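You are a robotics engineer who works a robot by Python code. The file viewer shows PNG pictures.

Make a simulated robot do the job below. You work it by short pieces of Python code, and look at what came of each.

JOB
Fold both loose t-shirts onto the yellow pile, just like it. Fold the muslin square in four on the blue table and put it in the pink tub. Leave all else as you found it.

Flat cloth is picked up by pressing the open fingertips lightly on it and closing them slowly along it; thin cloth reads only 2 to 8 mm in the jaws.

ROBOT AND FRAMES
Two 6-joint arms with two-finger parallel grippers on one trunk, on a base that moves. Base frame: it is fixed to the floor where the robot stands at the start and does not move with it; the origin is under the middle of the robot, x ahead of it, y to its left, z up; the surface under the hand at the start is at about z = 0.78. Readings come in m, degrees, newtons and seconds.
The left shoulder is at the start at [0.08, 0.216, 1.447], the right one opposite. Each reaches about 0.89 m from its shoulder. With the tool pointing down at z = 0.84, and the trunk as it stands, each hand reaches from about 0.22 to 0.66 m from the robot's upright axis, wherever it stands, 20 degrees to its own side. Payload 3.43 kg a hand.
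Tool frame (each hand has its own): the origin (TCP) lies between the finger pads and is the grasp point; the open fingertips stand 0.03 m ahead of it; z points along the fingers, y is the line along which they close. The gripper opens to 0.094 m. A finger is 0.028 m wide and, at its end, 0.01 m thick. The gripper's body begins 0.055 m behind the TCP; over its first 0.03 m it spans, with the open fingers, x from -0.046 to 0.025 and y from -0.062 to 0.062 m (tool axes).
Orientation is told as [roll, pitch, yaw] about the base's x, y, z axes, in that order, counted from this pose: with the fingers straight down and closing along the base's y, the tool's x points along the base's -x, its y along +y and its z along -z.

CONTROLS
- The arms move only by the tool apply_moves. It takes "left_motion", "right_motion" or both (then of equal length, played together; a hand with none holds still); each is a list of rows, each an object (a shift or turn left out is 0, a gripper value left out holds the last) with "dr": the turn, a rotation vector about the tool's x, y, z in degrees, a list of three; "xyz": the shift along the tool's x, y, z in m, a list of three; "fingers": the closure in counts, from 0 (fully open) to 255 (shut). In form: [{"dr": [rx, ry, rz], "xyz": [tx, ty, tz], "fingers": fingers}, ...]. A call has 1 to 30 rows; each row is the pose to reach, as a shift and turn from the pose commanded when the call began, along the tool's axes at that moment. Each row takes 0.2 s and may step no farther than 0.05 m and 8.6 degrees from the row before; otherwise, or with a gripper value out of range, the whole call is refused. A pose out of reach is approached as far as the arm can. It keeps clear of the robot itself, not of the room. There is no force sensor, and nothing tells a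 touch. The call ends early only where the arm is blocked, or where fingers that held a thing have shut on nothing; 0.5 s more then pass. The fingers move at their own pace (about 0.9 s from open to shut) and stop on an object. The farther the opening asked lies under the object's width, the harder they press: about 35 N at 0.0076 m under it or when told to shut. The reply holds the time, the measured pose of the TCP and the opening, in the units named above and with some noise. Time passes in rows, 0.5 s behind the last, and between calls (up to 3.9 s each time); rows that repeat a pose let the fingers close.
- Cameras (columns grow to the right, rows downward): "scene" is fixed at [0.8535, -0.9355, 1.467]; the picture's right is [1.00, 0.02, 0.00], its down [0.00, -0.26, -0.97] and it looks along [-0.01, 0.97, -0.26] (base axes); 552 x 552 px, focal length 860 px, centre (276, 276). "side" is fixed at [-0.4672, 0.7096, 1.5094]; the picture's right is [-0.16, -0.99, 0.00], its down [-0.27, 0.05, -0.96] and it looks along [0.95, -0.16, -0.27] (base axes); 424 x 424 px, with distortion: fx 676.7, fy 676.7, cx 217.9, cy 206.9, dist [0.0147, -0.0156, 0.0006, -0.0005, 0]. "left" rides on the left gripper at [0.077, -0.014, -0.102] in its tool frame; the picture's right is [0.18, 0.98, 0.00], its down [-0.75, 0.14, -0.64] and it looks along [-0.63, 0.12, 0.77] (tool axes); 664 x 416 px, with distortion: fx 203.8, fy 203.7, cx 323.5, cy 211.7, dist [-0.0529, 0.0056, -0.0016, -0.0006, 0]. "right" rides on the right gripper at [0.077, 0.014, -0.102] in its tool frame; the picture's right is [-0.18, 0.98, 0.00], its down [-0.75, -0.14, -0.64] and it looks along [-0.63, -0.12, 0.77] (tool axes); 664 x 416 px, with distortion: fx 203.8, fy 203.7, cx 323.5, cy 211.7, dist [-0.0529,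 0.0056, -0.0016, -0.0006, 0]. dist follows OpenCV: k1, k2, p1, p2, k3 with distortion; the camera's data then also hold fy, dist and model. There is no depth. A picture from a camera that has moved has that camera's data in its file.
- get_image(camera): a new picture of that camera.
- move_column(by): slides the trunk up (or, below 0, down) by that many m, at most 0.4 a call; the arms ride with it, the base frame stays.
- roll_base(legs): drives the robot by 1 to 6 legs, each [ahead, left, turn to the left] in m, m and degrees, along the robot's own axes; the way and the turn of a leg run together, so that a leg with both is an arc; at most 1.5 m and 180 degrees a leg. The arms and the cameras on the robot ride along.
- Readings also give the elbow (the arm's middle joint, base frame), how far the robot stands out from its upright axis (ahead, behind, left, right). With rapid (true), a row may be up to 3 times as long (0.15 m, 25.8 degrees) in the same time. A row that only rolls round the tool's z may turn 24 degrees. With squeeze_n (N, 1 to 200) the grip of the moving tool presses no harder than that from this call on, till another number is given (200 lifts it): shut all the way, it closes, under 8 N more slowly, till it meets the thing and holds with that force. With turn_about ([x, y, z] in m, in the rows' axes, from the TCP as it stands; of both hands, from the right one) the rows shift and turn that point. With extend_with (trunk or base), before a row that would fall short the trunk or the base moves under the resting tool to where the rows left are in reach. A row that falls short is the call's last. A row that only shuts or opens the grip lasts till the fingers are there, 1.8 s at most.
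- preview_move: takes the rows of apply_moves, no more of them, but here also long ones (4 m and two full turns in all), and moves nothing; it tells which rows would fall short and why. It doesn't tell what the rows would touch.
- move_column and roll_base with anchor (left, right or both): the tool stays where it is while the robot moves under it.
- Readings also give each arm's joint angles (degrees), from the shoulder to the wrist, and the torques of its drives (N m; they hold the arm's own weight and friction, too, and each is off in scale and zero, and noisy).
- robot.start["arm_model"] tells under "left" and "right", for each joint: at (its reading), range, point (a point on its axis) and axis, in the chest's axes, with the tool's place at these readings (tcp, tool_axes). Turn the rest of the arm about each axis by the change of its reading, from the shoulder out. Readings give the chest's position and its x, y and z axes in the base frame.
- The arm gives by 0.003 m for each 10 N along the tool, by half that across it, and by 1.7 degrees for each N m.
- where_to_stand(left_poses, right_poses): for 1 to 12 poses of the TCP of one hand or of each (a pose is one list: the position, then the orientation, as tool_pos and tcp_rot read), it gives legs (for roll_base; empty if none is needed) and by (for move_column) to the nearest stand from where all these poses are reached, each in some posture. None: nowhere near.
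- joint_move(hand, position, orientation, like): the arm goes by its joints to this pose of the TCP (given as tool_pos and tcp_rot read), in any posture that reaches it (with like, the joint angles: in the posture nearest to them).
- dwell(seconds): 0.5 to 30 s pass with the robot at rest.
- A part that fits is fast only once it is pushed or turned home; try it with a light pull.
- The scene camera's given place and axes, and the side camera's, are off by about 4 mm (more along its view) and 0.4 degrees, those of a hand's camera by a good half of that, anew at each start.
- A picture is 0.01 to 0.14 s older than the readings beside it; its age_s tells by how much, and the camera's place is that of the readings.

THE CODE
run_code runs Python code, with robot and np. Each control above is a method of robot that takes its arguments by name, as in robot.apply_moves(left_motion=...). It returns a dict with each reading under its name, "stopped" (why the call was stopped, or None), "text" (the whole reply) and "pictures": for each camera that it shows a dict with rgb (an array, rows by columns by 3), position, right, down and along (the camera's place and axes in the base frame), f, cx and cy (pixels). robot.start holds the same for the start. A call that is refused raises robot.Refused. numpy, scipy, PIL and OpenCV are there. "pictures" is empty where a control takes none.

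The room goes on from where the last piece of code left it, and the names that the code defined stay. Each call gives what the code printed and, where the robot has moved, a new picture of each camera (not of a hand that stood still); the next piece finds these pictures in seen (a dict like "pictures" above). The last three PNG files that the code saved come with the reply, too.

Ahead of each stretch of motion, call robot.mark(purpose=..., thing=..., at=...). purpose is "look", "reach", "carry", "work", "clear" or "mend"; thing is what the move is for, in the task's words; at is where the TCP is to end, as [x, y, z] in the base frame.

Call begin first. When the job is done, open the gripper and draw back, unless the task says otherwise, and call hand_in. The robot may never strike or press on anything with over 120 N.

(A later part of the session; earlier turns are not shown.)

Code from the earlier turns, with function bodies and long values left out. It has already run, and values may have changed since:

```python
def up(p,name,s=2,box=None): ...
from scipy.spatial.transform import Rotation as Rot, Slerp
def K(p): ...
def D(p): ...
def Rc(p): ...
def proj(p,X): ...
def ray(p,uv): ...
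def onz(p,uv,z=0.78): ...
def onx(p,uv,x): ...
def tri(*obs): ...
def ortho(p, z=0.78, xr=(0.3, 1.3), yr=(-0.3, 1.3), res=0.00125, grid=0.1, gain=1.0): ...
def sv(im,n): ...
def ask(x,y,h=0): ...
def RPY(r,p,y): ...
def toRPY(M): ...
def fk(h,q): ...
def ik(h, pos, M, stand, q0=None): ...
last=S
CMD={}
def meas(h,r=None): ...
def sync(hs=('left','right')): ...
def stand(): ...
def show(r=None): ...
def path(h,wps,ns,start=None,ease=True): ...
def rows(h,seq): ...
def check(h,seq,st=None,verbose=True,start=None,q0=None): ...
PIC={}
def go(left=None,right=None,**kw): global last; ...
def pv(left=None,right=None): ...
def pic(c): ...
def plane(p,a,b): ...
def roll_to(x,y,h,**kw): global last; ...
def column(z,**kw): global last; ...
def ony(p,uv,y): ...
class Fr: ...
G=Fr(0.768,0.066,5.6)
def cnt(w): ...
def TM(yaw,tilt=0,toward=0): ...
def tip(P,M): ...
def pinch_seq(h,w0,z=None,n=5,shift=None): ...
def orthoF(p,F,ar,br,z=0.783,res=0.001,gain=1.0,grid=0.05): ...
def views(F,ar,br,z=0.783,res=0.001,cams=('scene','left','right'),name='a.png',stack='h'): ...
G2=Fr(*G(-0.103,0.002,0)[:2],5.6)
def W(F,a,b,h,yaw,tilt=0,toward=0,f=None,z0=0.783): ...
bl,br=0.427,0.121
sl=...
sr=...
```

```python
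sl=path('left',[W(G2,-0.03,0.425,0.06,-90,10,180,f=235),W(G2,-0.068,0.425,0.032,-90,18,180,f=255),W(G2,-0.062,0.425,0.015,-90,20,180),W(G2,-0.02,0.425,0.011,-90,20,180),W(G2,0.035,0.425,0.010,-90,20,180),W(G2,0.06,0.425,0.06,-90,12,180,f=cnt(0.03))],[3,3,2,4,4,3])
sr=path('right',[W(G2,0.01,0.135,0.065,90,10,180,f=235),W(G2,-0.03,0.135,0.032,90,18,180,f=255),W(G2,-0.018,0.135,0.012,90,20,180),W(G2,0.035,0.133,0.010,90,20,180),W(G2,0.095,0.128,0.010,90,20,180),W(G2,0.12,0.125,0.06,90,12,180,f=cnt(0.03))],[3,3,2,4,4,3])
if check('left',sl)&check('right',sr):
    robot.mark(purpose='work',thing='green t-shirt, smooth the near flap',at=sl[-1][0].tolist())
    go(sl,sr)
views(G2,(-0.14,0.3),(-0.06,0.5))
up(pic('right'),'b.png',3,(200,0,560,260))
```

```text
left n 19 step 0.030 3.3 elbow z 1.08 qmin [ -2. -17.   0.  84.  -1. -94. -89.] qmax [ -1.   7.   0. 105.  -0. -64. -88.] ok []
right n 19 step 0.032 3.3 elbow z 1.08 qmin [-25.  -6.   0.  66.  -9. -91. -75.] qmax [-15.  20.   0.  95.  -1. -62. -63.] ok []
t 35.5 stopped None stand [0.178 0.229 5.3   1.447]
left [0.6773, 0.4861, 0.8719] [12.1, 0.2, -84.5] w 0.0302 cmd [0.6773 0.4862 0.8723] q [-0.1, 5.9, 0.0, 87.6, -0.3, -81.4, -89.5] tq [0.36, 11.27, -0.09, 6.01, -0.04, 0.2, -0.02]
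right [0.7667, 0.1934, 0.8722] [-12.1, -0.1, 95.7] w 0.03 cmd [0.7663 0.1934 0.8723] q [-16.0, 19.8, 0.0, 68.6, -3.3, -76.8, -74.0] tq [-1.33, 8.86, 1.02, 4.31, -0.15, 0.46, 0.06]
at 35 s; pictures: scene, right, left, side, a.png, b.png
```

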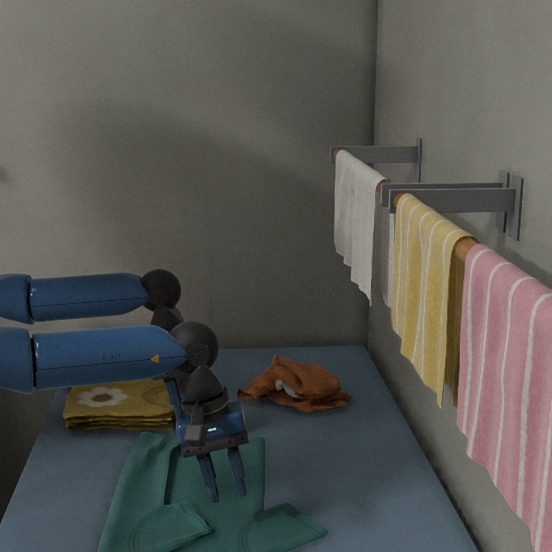

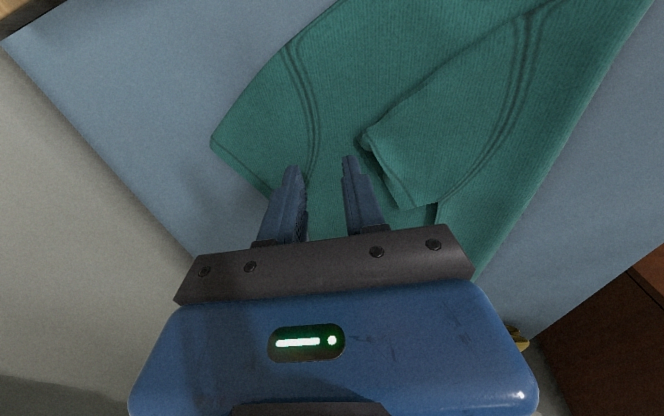

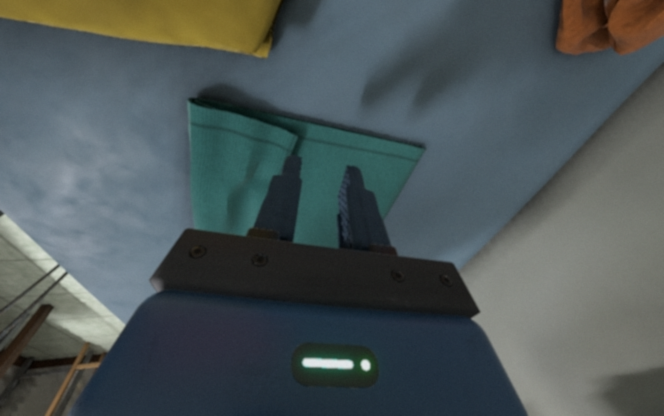

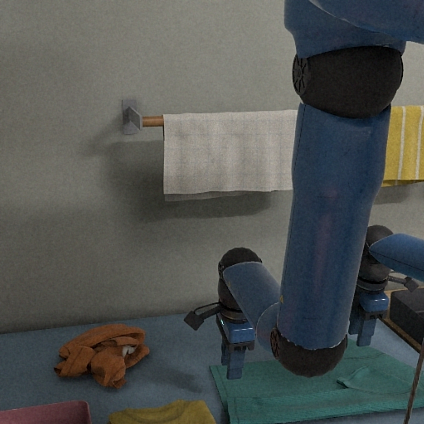

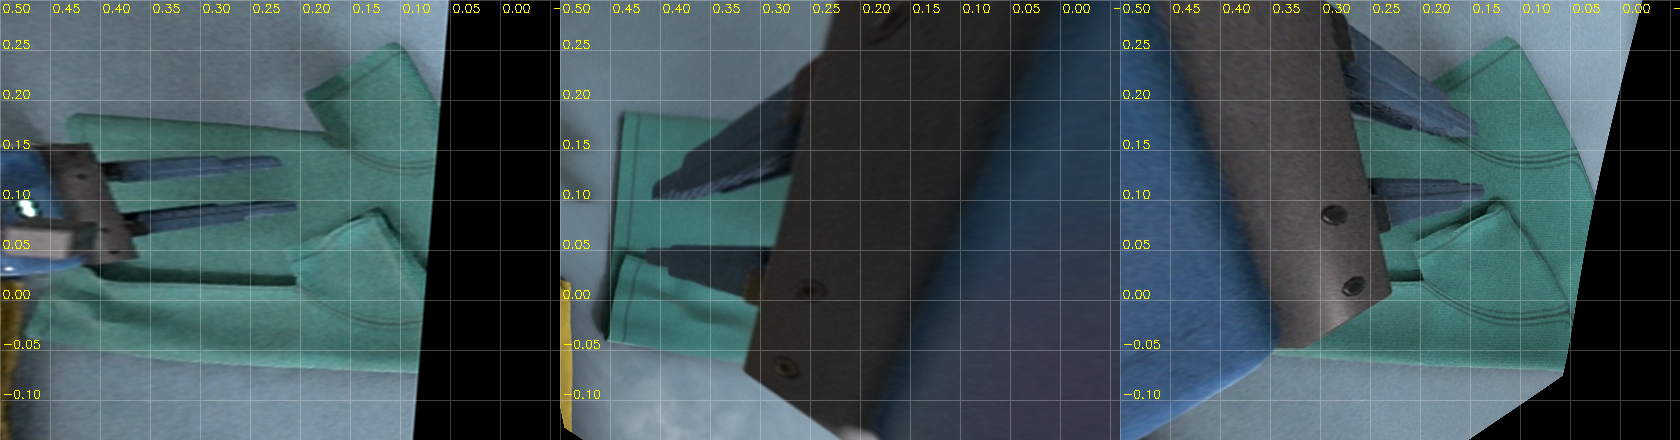

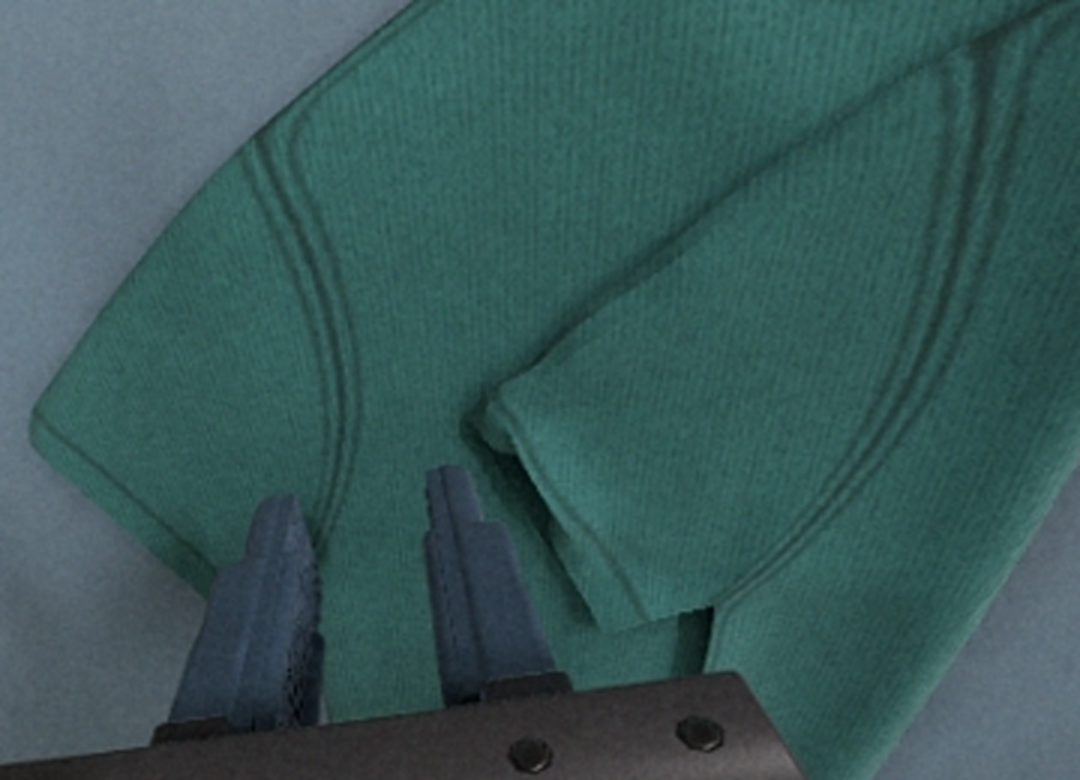

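```python
up(pic('scene'),'a.png',6,(80,415,340,552)); up(pic('left'),'b.png',5,(160,70,440,250)); up(pic('side'),'c.png',5,(190,320,424,424))
print(G2.inv(onz(PIC['scene'],[[264.5,438],[264,506],[287,502],[327,532]],0.782)))
print(G2.inv(onz(PIC['left'],[[425,147],[189,99],[299,136]],0.782)))
print(G2.inv(onz(PIC['right'],[[210,141],[287,42],[340,0]],0.782)))
```

```text
[[0.1879 0.4293]
 [0.1703 0.1888]
 [0.207  0.198 ]
 [0.2573 0.1072]]
[[ 0.1886  0.4374]
 [-0.0397  0.4549]
 [ 0.0476  0.434 ]]
[[0.2601 0.1064]
 [0.1449 0.0408]
 [0.1019 0.0258]]
at 35 s; pictures: a.png, b.png, c.png
```

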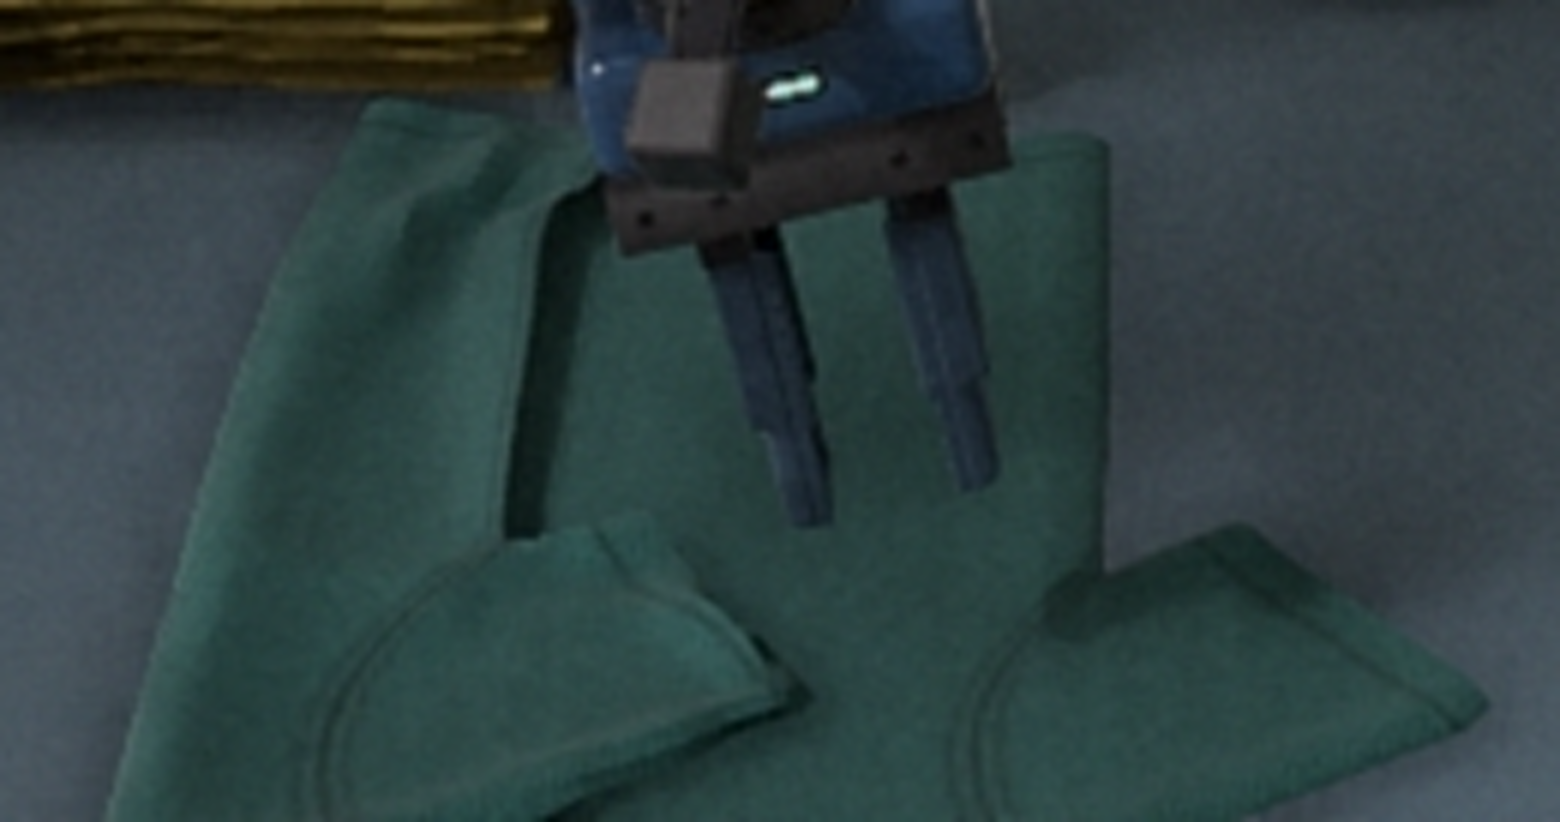

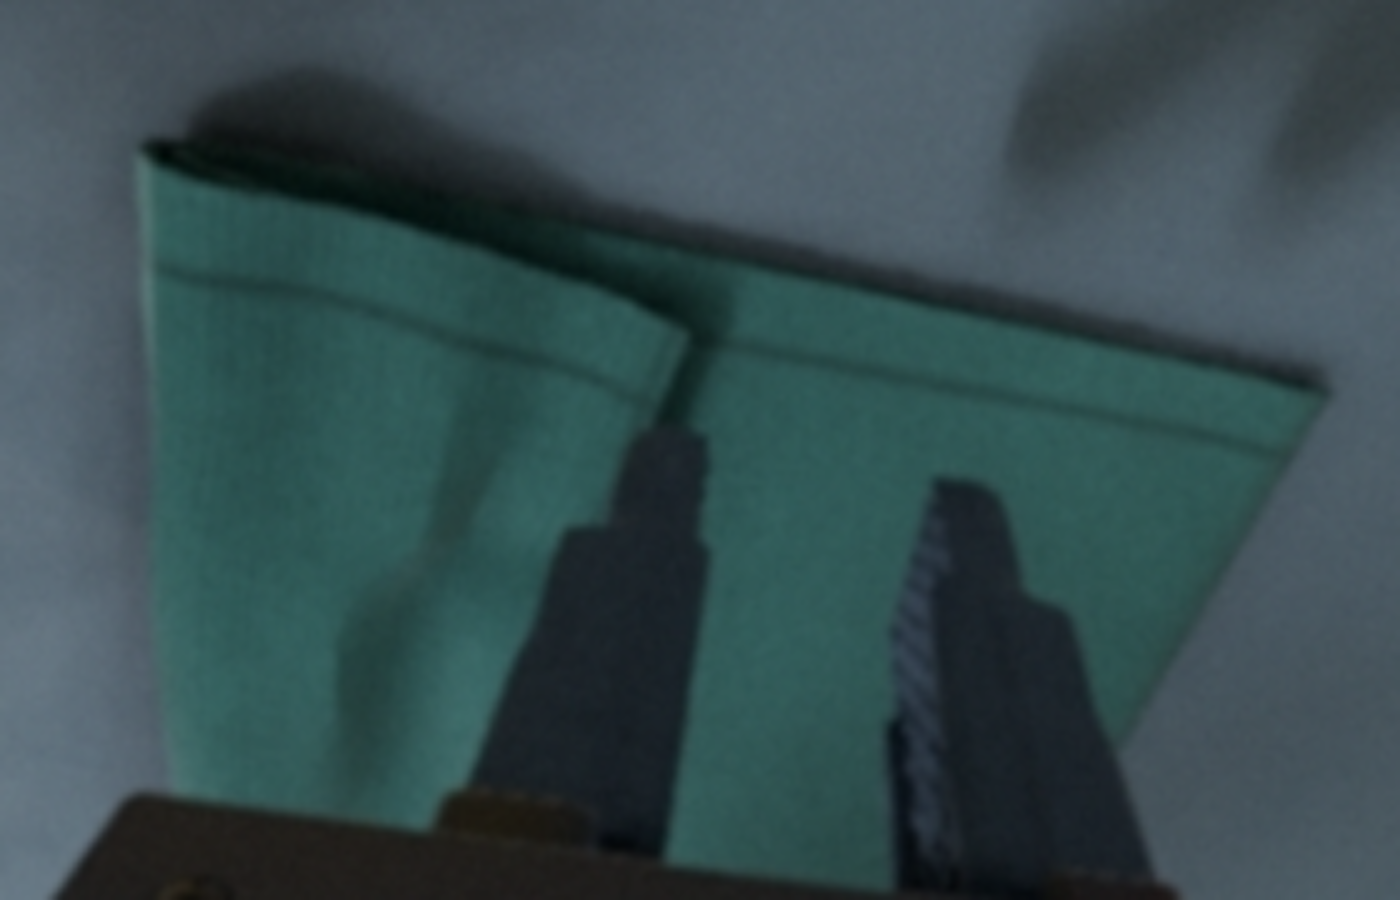

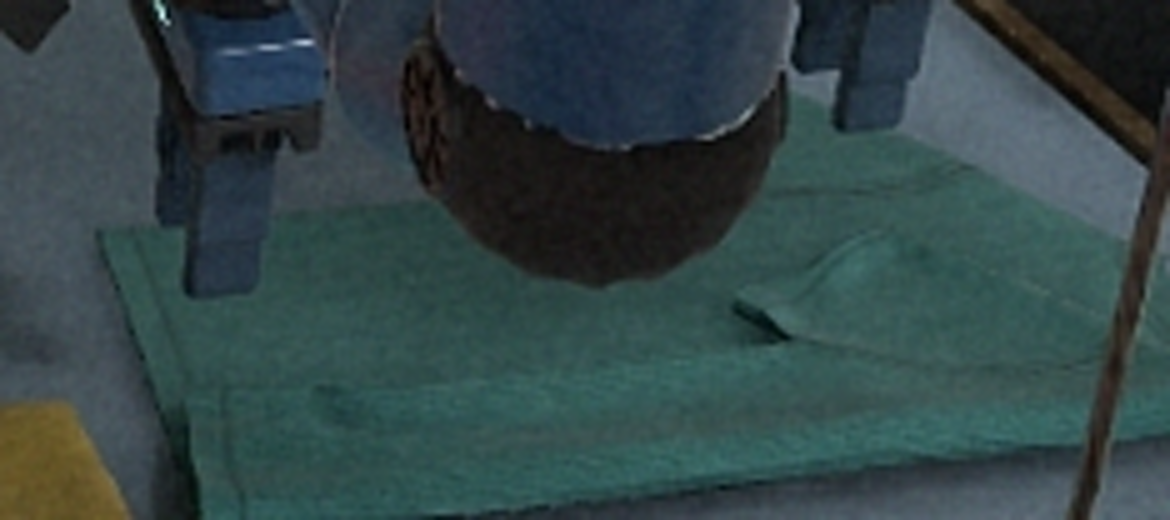

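```python
ang=5.6-4.4; c=G2(0.1882,0.435,0)[:2]; t=np.radians(ang)
G3=Fr(*(c-0.166*np.array([np.cos(t),np.sin(t)])-0.448*np.array([-np.sin(t),np.cos(t)])),ang)
print(G3.o,G3.inv([G2(0.259,0.107,0),G2(0.207,0.198,0),G2(0.170,0.188,0),G2(-0.04,0.452,0),G2(-0.073,0.06,0)]))
w=0.032
gl=(0.166-0.010-w/2+0.001,0.430); gr=tuple(G3.inv([G2(0.259-0.012-0.010-w/2,0.121,0)])[0]); print(gl,gr)
st=stand(); st[3]=1.27
sl=path('left',[W(G3,gl[0]-0.01,gl[1],0.04,-90,f=cnt(w)),W(G3,*gl,0.010,-90),W(G3,*gl,0.003,-90)],[5,3,2])
sr=path('right',[W(G3,gr[0]-0.01,gr[1],0.04,90,f=cnt(w)),W(G3,*gr,0.010,90),W(G3,*gr,0.003,90)],[5,3,2])
print([ik(h,*CMD[h],st,last[h+'_joint angles'])[:3] for h in('left','right')])
if check('left',sl,st)&check('right',sr,st):
    robot.mark(purpose='reach',thing='green t-shirt, far hem corner and sleeve',at=sr[-1][0].tolist())
    column(1.27,anchor='both')
    sl=path('left',[W(G3,gl[0]-0.01,gl[1],0.04,-90,f=cnt(w)),W(G3,*gl,0.010,-90),W(G3,*gl,0.003,-90)],[5,3,2])
    sr=path('right',[W(G3,gr[0]-0.01,gr[1],0.04,90,f=cnt(w)),W(G3,*gr,0.010,90),W(G3,*gr,0.003,90)],[5,3,2])
    go(sl,sr)
```

```text
[0.65356826 0.05785025] [[ 0.2618  0.1264]
 [ 0.2029  0.2131]
 [ 0.1668  0.2003]
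 [-0.0628  0.4474]
 [-0.0657  0.0541]]
(0.14100000000000001, 0.43) (np.float64(0.2228), np.float64(0.1374))
[(array([  -0.86438529,   12.67084411,    0.        ,  111.54874033,
         -0.25720348, -112.23140342,  -88.95607679]), np.float64(2.6766507790745728e-16), np.float64(2.7823882974714692e-14)), (array([ -15.2394209 ,   23.87338201,    0.        ,   94.62712234,
         -3.21224868, -106.87921419,  -76.30270579]), np.float64(9.143590973922846e-11), np.float64(1.9286004320237508e-08))]
left n 10 step 0.028 2.6 elbow z 0.94 qmin [  -1.   18.    0.   69.   -0. -112.  -93.] qmax [  -1.   34.    0.  104.    0. -102.  -90.] ok []
right n 10 step 0.028 2.6 elbow z 0.97 qmin [ -14.   29.    0.   35.   -2. -106.  -76.] qmax [-11.  52.   0.  86.  -0. -87. -74.] ok []
t 38.6 stopped None stand [0.178 0.229 5.3   1.27 ]
left [0.6778, 0.4862, 0.8728] [12.2, 0.2, -84.5] w 0.0302 cmd [0.6778 0.4862 0.8728] q [-0.1, 12.0, 0.0, 112.8, -0.3, -112.5, -89.7] tq [0.43, 11.45, -0.14, 5.28, -0.01, 0.18, 0.0]
right [0.767, 0.1935, 0.8728] [-12.2, 0.0, 95.7] w 0.03 cmd [0.767  0.1935 0.8728] q [-16.1, 23.5, 0.0, 95.4, -3.4, -107.1, -75.8] tq [-0.9, 9.12, 0.39, 3.6, -0.1, 0.63, 0.0]
t 41.8 stopped None stand [0.178 0.229 5.3   1.27 ]
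left [0.785, 0.4913, 0.8156] [-0.3, -0.2, -88.9] w 0.0304 cmd [0.7855 0.4907 0.816 ] q [-0.4, 32.8, 0.0, 70.2, 0.2, -103.3, -93.6] tq [0.46, 18.8, -0.11, 5.88, 0.0, -0.13, -0.01]
right [0.8726, 0.1997, 0.8152] [0.1, 0.1, 91.2] w 0.0291 cmd [0.8734 0.1999 0.816 ] q [-12.0, 50.4, 0.0, 37.9, -0.1, -88.3, -74.0] tq [-1.21, 14.19, -0.23, 4.32, -0.03, 0.28, 0.06]
at 42 s; pictures: scene, right, left, side
```

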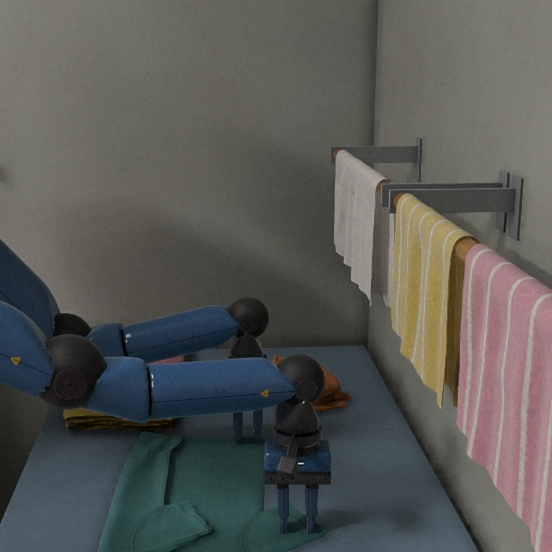

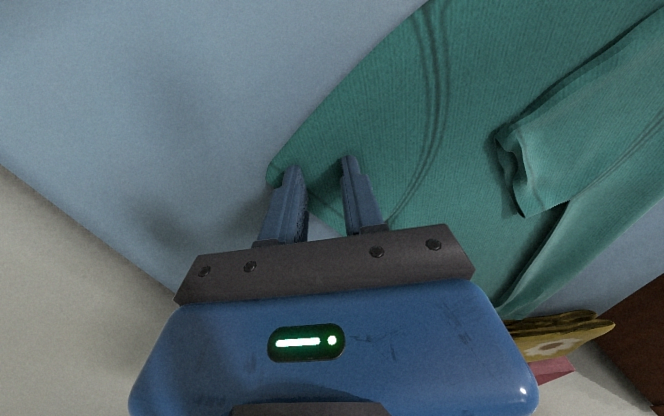

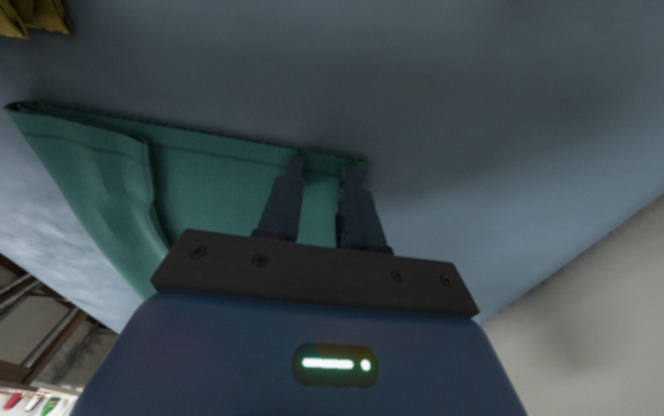

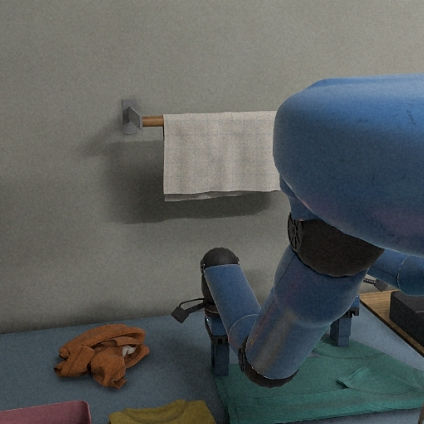

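```python
robot.mark(purpose='work',thing='green t-shirt, pinch the far side',at=G3(gr[0]-0.025,gr[1],0.84).tolist())
sh=np.r_[-0.0125*G3.a,0]
sl=path('left',[(G3(*gl,0.8105),)],[2]); sr=path('right',[(G3(*gr,0.811),)],[2])
def pinch_from(e,w0,n=4,shift=(0,0,0)):
    p,M=e[:2]; ws=np.linspace(w0,0.014,n+1)[1:]; sh=np.array(shift,float)
    return [(p+sh*(w0-x)/(w0-0.005),M,cnt(x)) for x in ws]+[(p+sh,M,255)]*2
sl+=pinch_from(sl[-1],0.030,4,sh); sr+=pinch_from(sr[-1],0.030,4,sh)
sl+=path('left',[W(G3,0.120,gl[1],0.018,-90,3,180)],[3],start=sl[-1]); sr+=path('right',[W(G3,0.195,gr[1],0.028,90,3,180)],[3],start=sr[-1])
if check('left',sl)&check('right',sr): go(sl,sr)
```

```text
left n 11 step 0.008 1.0 elbow z 0.97 qmin [  -1.   28.    0.   68.    0. -106.  -93.] qmax [  -1.   34.    0.   81.    0. -101.  -93.] ok []
right n 11 step 0.011 1.0 elbow z 1.02 qmin [-12.  41.   0.  34.  -1. -98. -75.] qmax [-11.  52.   0.  60.  -0. -86. -74.] ok []
t 44.4 stopped None stand [0.178 0.229 5.3   1.27 ]
left [0.7626, 0.4905, 0.8304] [2.8, 0.0, -88.8] w 0.0049 cmd [0.763  0.4902 0.831 ] q [-0.3, 27.4, 0.0, 81.9, 0.2, -106.5, -93.6] tq [0.5, 17.54, -0.03, 5.68, -0.01, -0.05, 0.0]
right [0.8429, 0.1991, 0.84] [-2.7, -0.2, 91.0] w 0.004 cmd [0.8441 0.1993 0.841 ] q [-13.0, 40.2, 0.0, 61.5, -0.6, -99.0, -73.0] tq [-0.87, 13.53, 0.06, 3.51, 0.1, 0.47, 0.01]
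at 44 s; pictures: scene, right, left, side
```

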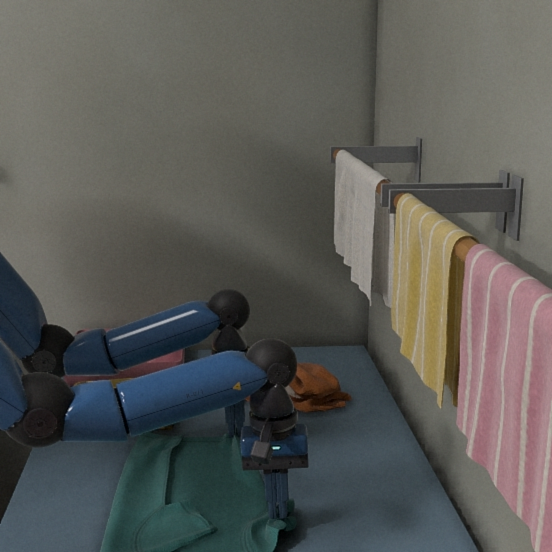

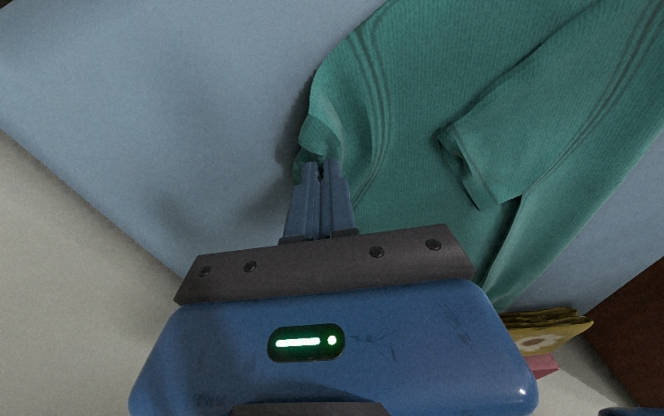

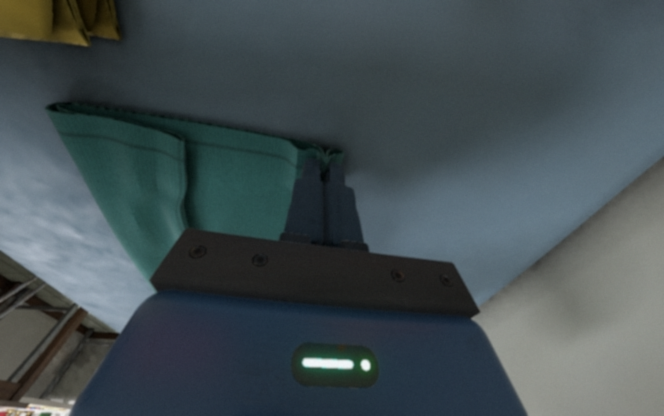

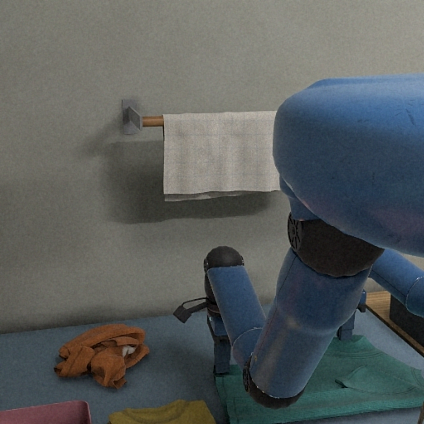

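```python
bl,br=gl[1],gr[1]
sl=path('left',[W(G3,0.108,bl,0.038,-90,12,180),W(G3,0.088,bl,0.050,-90,26,180),W(G3,0.070,bl,0.056,-90,38,180),W(G3,0.075,bl,0.035,-90,45,180),W(G3,0.086,bl,0.019,-90,45,180)],[3,3,3,3,2])
sr=path('right',[W(G3,0.170,br,0.066,90,12,180),W(G3,0.115,br,0.098,90,26,180),W(G3,0.060,br,0.080,90,38,180),W(G3,0.036,br,0.050,90,45,180),W(G3,0.030,br,0.026,90,45,180)],[3,3,3,3,2])
if check('left',sl)&check('right',sr):
    robot.mark(purpose='work',thing='green t-shirt, fold the far side in',at=sr[-1][0].tolist())
    go(sl,sr)
views(G3,(-0.14,0.24),(-0.06,0.5))
up(pic('scene'),'b.png',6,(80,415,300,552))
```

```text
left n 14 step 0.011 4.7 elbow z 0.91 qmin [  -1.   -5.    0.   85.    0. -105.  -95.] qmax [  1.  26.   0. 118.   4. -63. -93.] ok []
right n 14 step 0.025 4.7 elbow z 0.91 qmin [ -30.   -9.    0.   68.  -25. -103.  -73.] qmax [-13.  38.   0. 122.  -2. -71. -56.] ok []
t 47.7 stopped None stand [0.178 0.229 5.3   1.27 ]
left [0.7086, 0.4892, 0.8223] [44.6, -0.3, -88.9] w 0.0047 cmd [0.7093 0.4891 0.8232] q [2.0, -4.1, 0.0, 112.0, 5.0, -63.5, -96.3] tq [0.37, 8.03, -0.08, 6.71, 0.06, 0.56, -0.01]
right [0.6587, 0.1958, 0.8297] [-44.7, 0.1, 91.0] w 0.0036 cmd [0.6595 0.1954 0.8302] q [-31.9, -9.0, 0.0, 118.1, -25.9, -72.4, -54.3] tq [-1.27, 2.69, 0.84, 4.5, -0.49, 0.82, -0.07]
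at 48 s; pictures: scene, right, left, side, a.png, b.png
```

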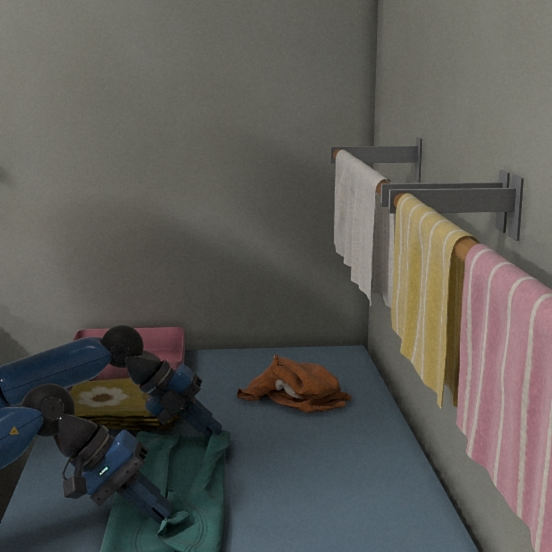

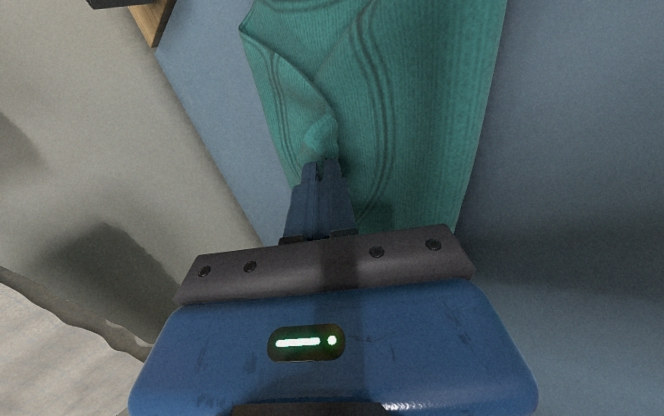

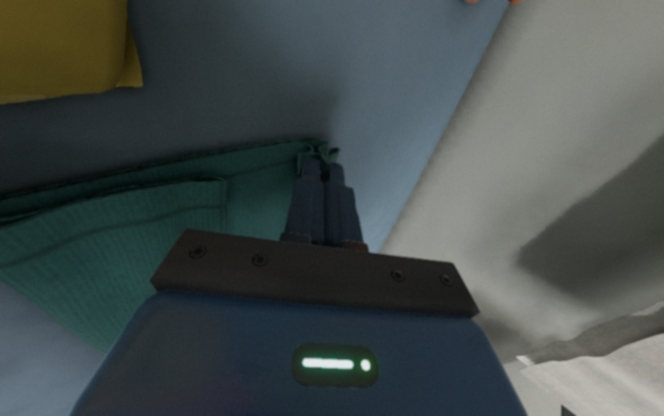

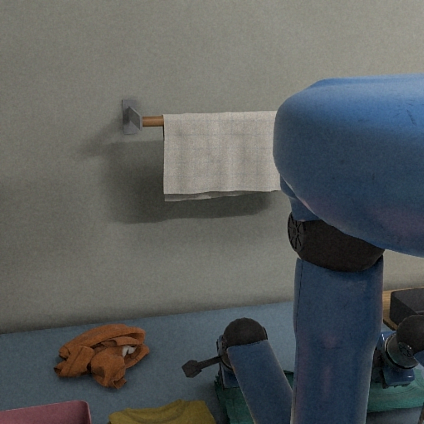

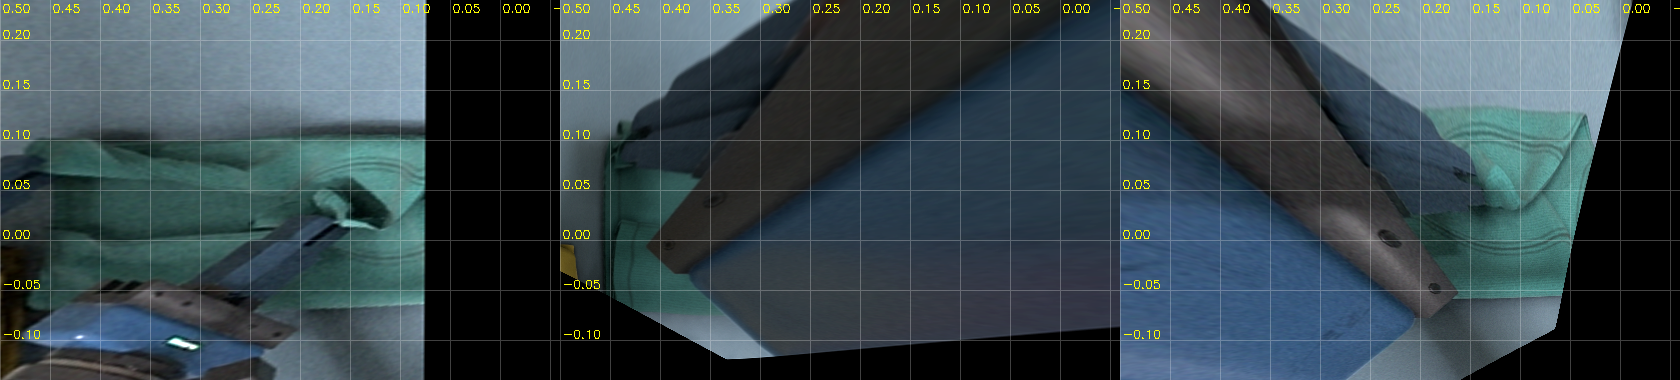

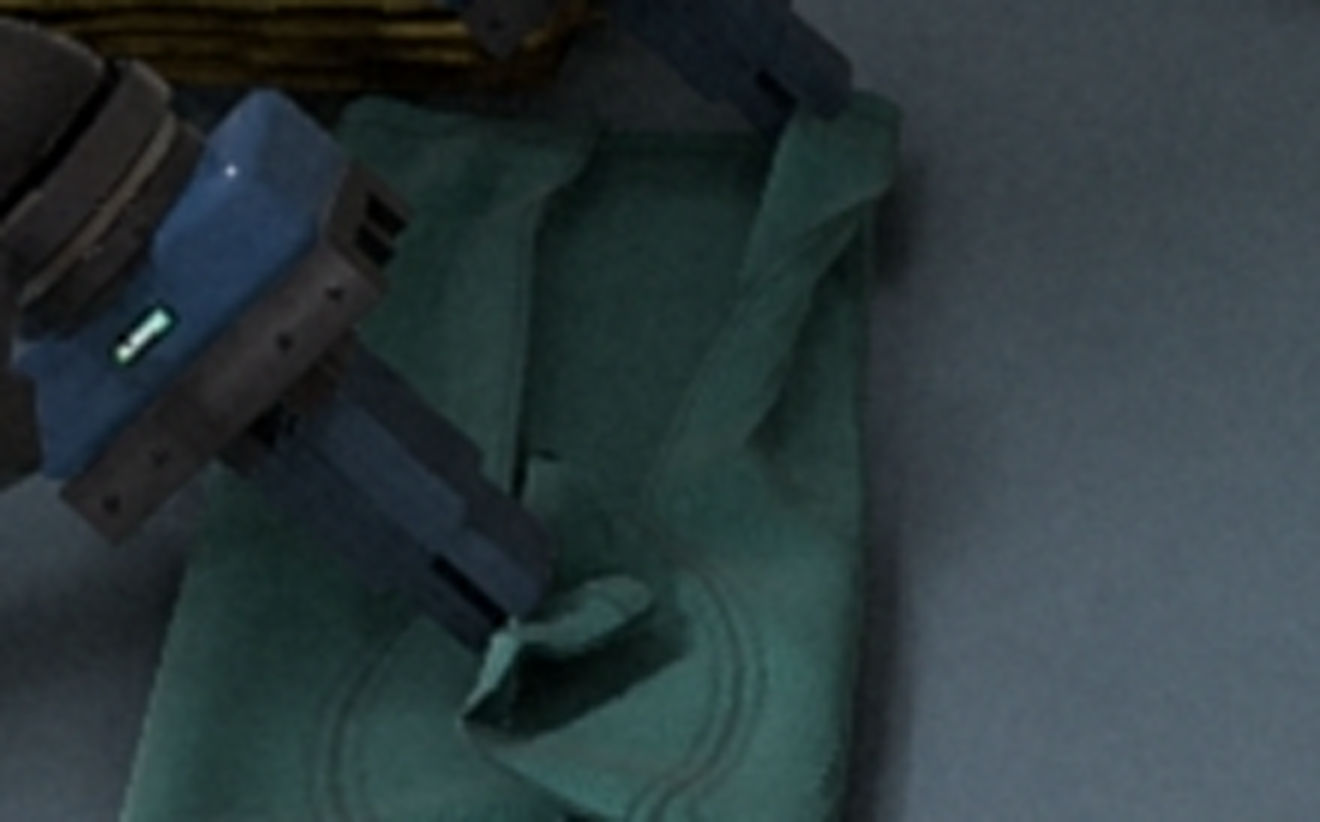

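```python
sl=path('left',[W(G3,0.080,bl,0.019,-90,45,180,f=255),W(G3,0.074,bl,0.023,-90,42,180,f=cnt(0.024)),W(G3,0.052,bl,0.024,-90,32,180),W(G3,0.045,bl,0.045,-90,26,180),W(G3,0.07,bl,0.075,-90,22,180)],[1,3,3,2,3])
sr=path('right',[W(G3,0.027,br,0.024,90,45,180,f=255),W(G3,0.020,br,0.028,90,42,180,f=cnt(0.024)),W(G3,-0.005,br,0.028,90,36,180),W(G3,-0.01,br,0.05,90,33,180),W(G3,0.03,br,0.078,90,30,180)],[1,3,3,2,3])
if check('left',sl)&check('right',sr):
    robot.mark(purpose='clear',thing='green t-shirt, far side',at=sr[-1][0].tolist())
    go(sl,sr)
views(G3,(-0.14,0.24),(-0.06,0.5))
up(pic('scene'),'b.png',6,(80,415,300,552))
```

```text
left n 12 step 0.017 3.3 elbow z 0.91 qmin [   0.   -4.    0.  112.    2. -103.  -95.] qmax [  1.  12.   0. 117.   4. -63. -93.] ok []
right n 12 step 0.023 2.0 elbow z 0.91 qmin [-31.  -9.   0. 118. -25. -99. -66.] qmax [-26.   3.   0. 126. -15. -71. -55.] ok []
t 50.7 stopped None stand [0.178 0.229 5.3   1.27 ]
left [0.7025, 0.489, 0.886] [22.0, -0.1, -88.8] w 0.0238 cmd [0.7033 0.489  0.8858] q [0.9, 11.1, 0.0, 114.4, 1.9, -103.7, -94.0] tq [0.7, 11.34, -0.04, 5.78, 0.13, 0.33, -0.06]
right [0.6642, 0.1953, 0.8874] [-29.8, 0.0, 91.2] w 0.0236 cmd [0.6657 0.1955 0.887 ] q [-26.8, 2.5, 0.0, 123.3, -14.9, -99.3, -65.1] tq [-0.5, 5.77, 0.4, 4.02, -0.36, 0.85, 0.02]
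at 51 s; pictures: scene, right, left, side, a.png, b.png
```

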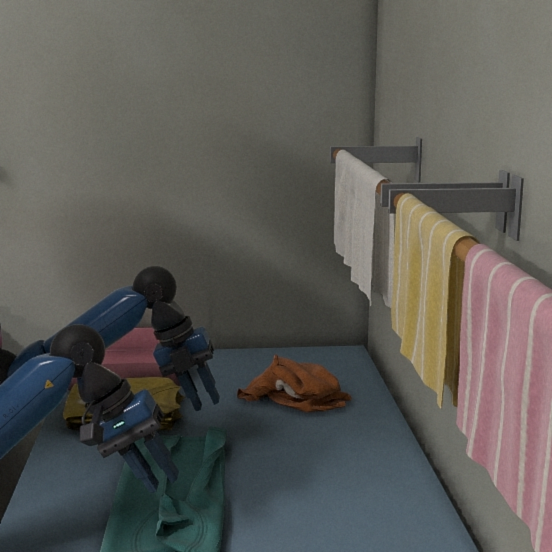

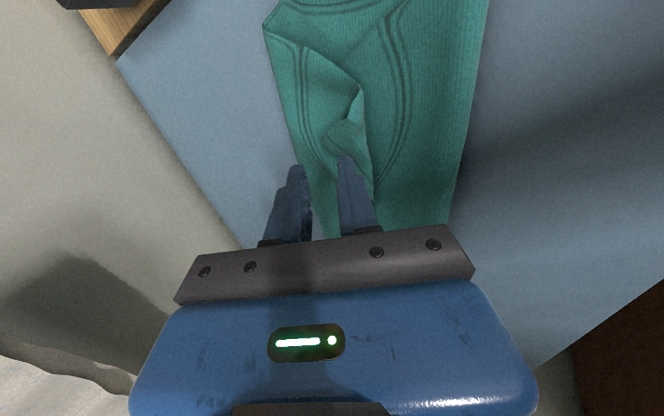

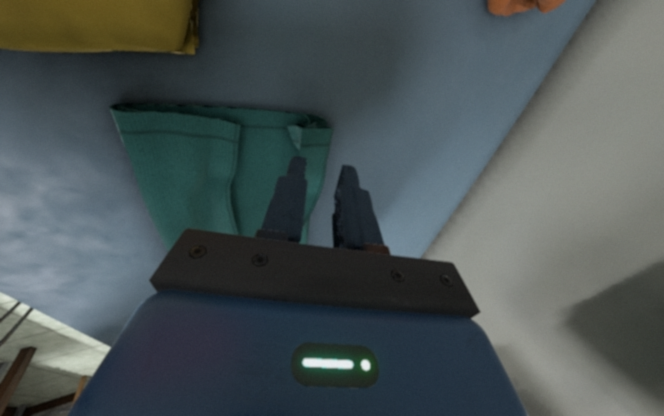

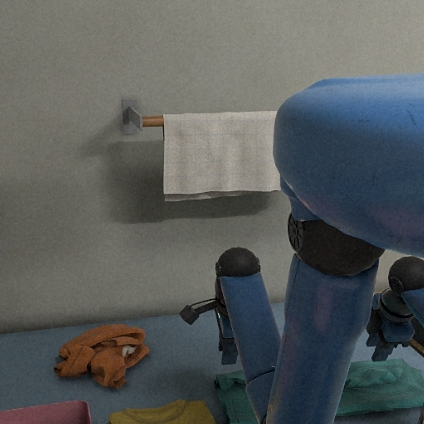

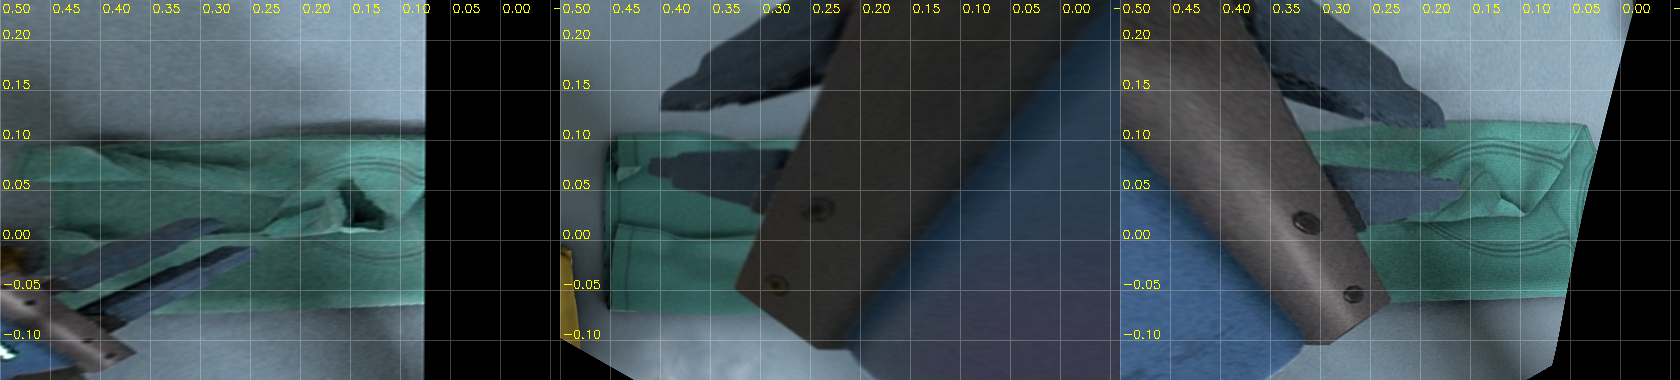

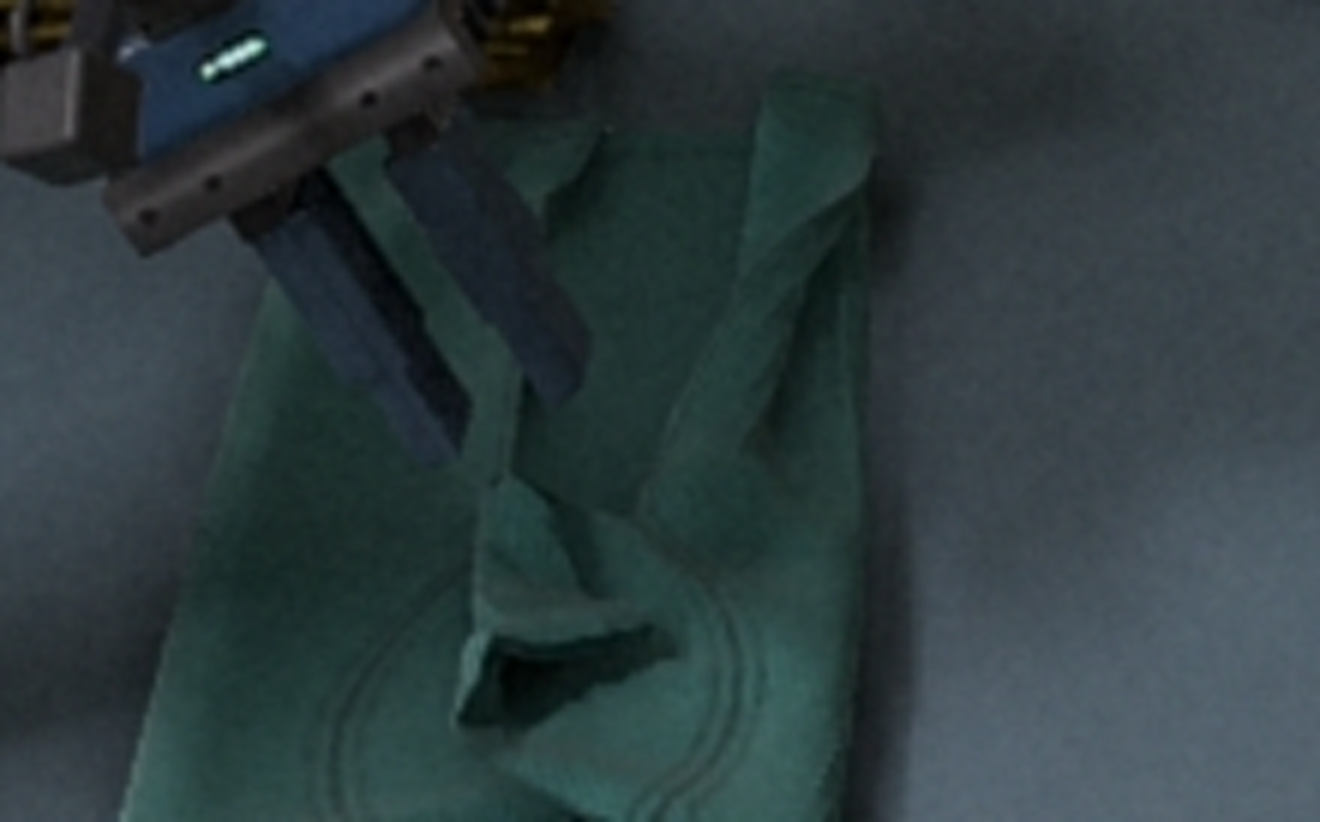

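```python
def spheres(h,q,st,f=255):
    Rb=Rot.from_euler('z',st[2],degrees=True).as_matrix(); o=np.array([st[0],st[1],st[3]])
    p,M,pts=fk(h,q); S_=[]
    for t in np.linspace(0,1,7): S_.append((pts[1]+(pts[3]-pts[1])*t,0.06))
    for t in np.linspace(0,1,3): S_.append((pts[3]+(pts[4]-pts[3])*t,0.052))
    for t in np.linspace(0,1,7): S_.append((pts[4]+(pts[5]-pts[4])*t,0.048-0.012*t))
    for z in (-0.205,-0.17,-0.135): S_.append((p+M@[0,0,z],0.04))
    for y in (-0.04,0,0.04):
        for z in (-0.075,-0.10):
            for x in(-0.024,0.003): S_.append((p+M@[x,y,z],0.024))
    S_.append((p+M@[0.083,-0.014 if h=='left' else 0.014,-0.112],0.025))
    wd=0.094*(1-f/255)/2+0.007
    for z in(-0.04,-0.01,0.018):
        for y in(-wd,wd): S_.append((p+M@[0,y,z],0.013))
    C=np.array([Rb@c+o for c,r in S_]); return C,np.array([r for c,r in S_])
def both(pl,pr,st,ql=None,qr=None):
    a=ik('left',pl[0],pl[1],st,ql); b=ik('right',pr[0],pr[1],st,qr)
    A,ra=spheres('left',a[0],st,pl[2] or 255); B,rb=spheres('right',b[0],st,pr[2] or 255)
    d=np.linalg.norm(A[:,None]-B[None],axis=2)-ra[:,None]-rb[None]
    return a,b,d.min()
def chk2(sl,sr,st=None,ql=None,qr=None,step=1):
    st=st or stand(); ql=last['left_joint angles'] if ql is None else ql; qr=last['right_joint angles'] if qr is None else qr; out=[]
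    for pl,pr in list(zip(sl,sr))[::step]:
        a,b,d=both(pl,pr,st,ql,qr); ql,qr=a[0],b[0]; out.append(round(d,3))
    print('clearance',min(out),'at',int(np.argmin(out))*step); return ql,qr
def rep(name,pl,pr,st,ql=None,qr=None):
    a,b,d=both(pl,pr,st,ql,qr); print(name,'L err %.3f %.1f'%a[1:3],a[0].round(0)[[0,1,3,4,5,6]],'R err %.3f %.1f'%b[1:3],b[0].round(0)[[0,1,3,4,5,6]],'clr %.3f'%d,'elb %.2f %.2f'%(a[3][2],b[3][2])); return a[0],b[0]
for zc in (1.30,1.35):
  for hd in (15,30):
    print('---',zc,hd)
    s1=[0.17,0.19,hd,zc]; s2=[0.20,-0.11,hd,zc]; qr0=[0,30,0,70,0,-100,150]
    rep('hem',W(G3,-0.048,0.425,0,0),W(G3,0.085,0.425,0,-180),s1,None,qr0)
    rep('lift',W(G3,-0.048,0.36,0.11,0,10,-90),W(G3,0.085,0.36,0.11,-180,10,-90),s1,None,qr0)
    rep('end',W(G3,-0.048,0.05,0.03,0,25,-90),W(G3,0.085,0.05,0.03,-180,25,-90),s2,None,qr0)
    rep('foldgrip',W(G3,-0.048,0.21,0.01,0),W(G3,0.085,0.21,0.01,-180),s2,None,qr0)
```

```text
--- 1.3 15
hem L err 0.000 0.0 [  -6.   10.   99.    0. -109.   -8.] R err 0.038 40.1 [-23.  59.   3.  34. -54. 171.] clr 0.052 elb 0.95 1.15
lift L err 0.025 10.9 [ -21.    9.  115.  -13. -114.    0.] R err 0.065 36.8 [-17.  69.   3.  30. -77. 171.] clr 0.094 elb 0.95 1.20
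end L err 0.004 1.7 [ -31.    8.  103.  -27. -114.    7.] R err 0.064 24.1 [-15.  58.   3.  44. -67. 171.] clr 0.047 elb 0.95 1.14
foldgrip L err 0.000 0.0 [   6.   10.  101.    0. -111.  -20.] R err 0.038 45.3 [-29.  59.   3.  41. -45. 171.] clr 0.039 elb 0.95 1.15
--- 1.3 30
hem L err 0.000 0.0 [ -22.   19.   86.    0. -105.   -7.] R err 0.055 40.2 [ -7.  58.   3.  31. -62. 171.] clr 0.084 elb 0.97 1.14
lift L err 0.020 7.5 [ -35.   20.  101.  -12. -114.    0.] R err 0.061 45.7 [  -4.   32.   83.   11. -110.  171.] clr 0.050 elb 0.97 1.01
end L err 0.000 0.0 [ -44.   18.   90.  -26. -112.    6.] R err 0.058 35.1 [  5.  16.  77.  44. -81. 171.] clr 0.061 elb 0.97 0.96
foldgrip L err 0.000 0.0 [ -11.   19.   89.    0. -107.  -18.] R err 0.049 44.7 [-14.  58.   3.  39. -53. 171.] clr 0.069 elb 0.97 1.14
--- 1.35 15
hem L err 0.000 0.0 [  -6.    9.   92.    0. -100.   -8.] R err 0.032 38.3 [-23.  55.   3.  37. -46. 171.] clr 0.036 elb 1.00 1.17
lift L err 0.011 4.3 [ -21.   10.  108.  -11. -114.    2.] R err 0.058 33.8 [-17.  64.   3.  33. -70. 171.] clr 0.084 elb 1.00 1.22
end L err 0.000 0.0 [ -31.    7.   95.  -25. -108.   11.] R err 0.052 19.5 [-16.  54.   3.  45. -59. 171.] clr 0.044 elb 1.00 1.17
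foldgrip L err 0.000 0.0 [   6.    8.   94.    0. -102.  -20.] R err 0.039 43.6 [-30.  55.   3.  45. -37. 171.] clr 0.025 elb 1.00 1.17
--- 1.35 30
hem L err 0.000 0.0 [-22.  19.  78.   0. -97.  -7.] R err 0.045 37.5 [ -7.  54.   3.  35. -53. 171.] clr 0.068 elb 1.02 1.17
lift L err 0.003 1.0 [ -35.   21.   94.  -11. -114.    2.] R err 0.063 43.1 [ -0.  30.  72.  22. -97. 171.] clr 0.068 elb 1.02 1.05
end L err 0.000 0.0 [ -44.   17.   82.  -25. -104.   10.] R err 0.052 30.5 [  5.  18.  66.  45. -75. 171.] clr 0.062 elb 1.01 1.02
foldgrip L err 0.000 0.0 [-11.  18.  81.   0. -99. -18.] R err 0.040 42.3 [-15.  54.   3.  43. -44. 171.] clr 0.053 elb 1.02 1.17
at 51 s; pictures: none, as the robot has not moved
```

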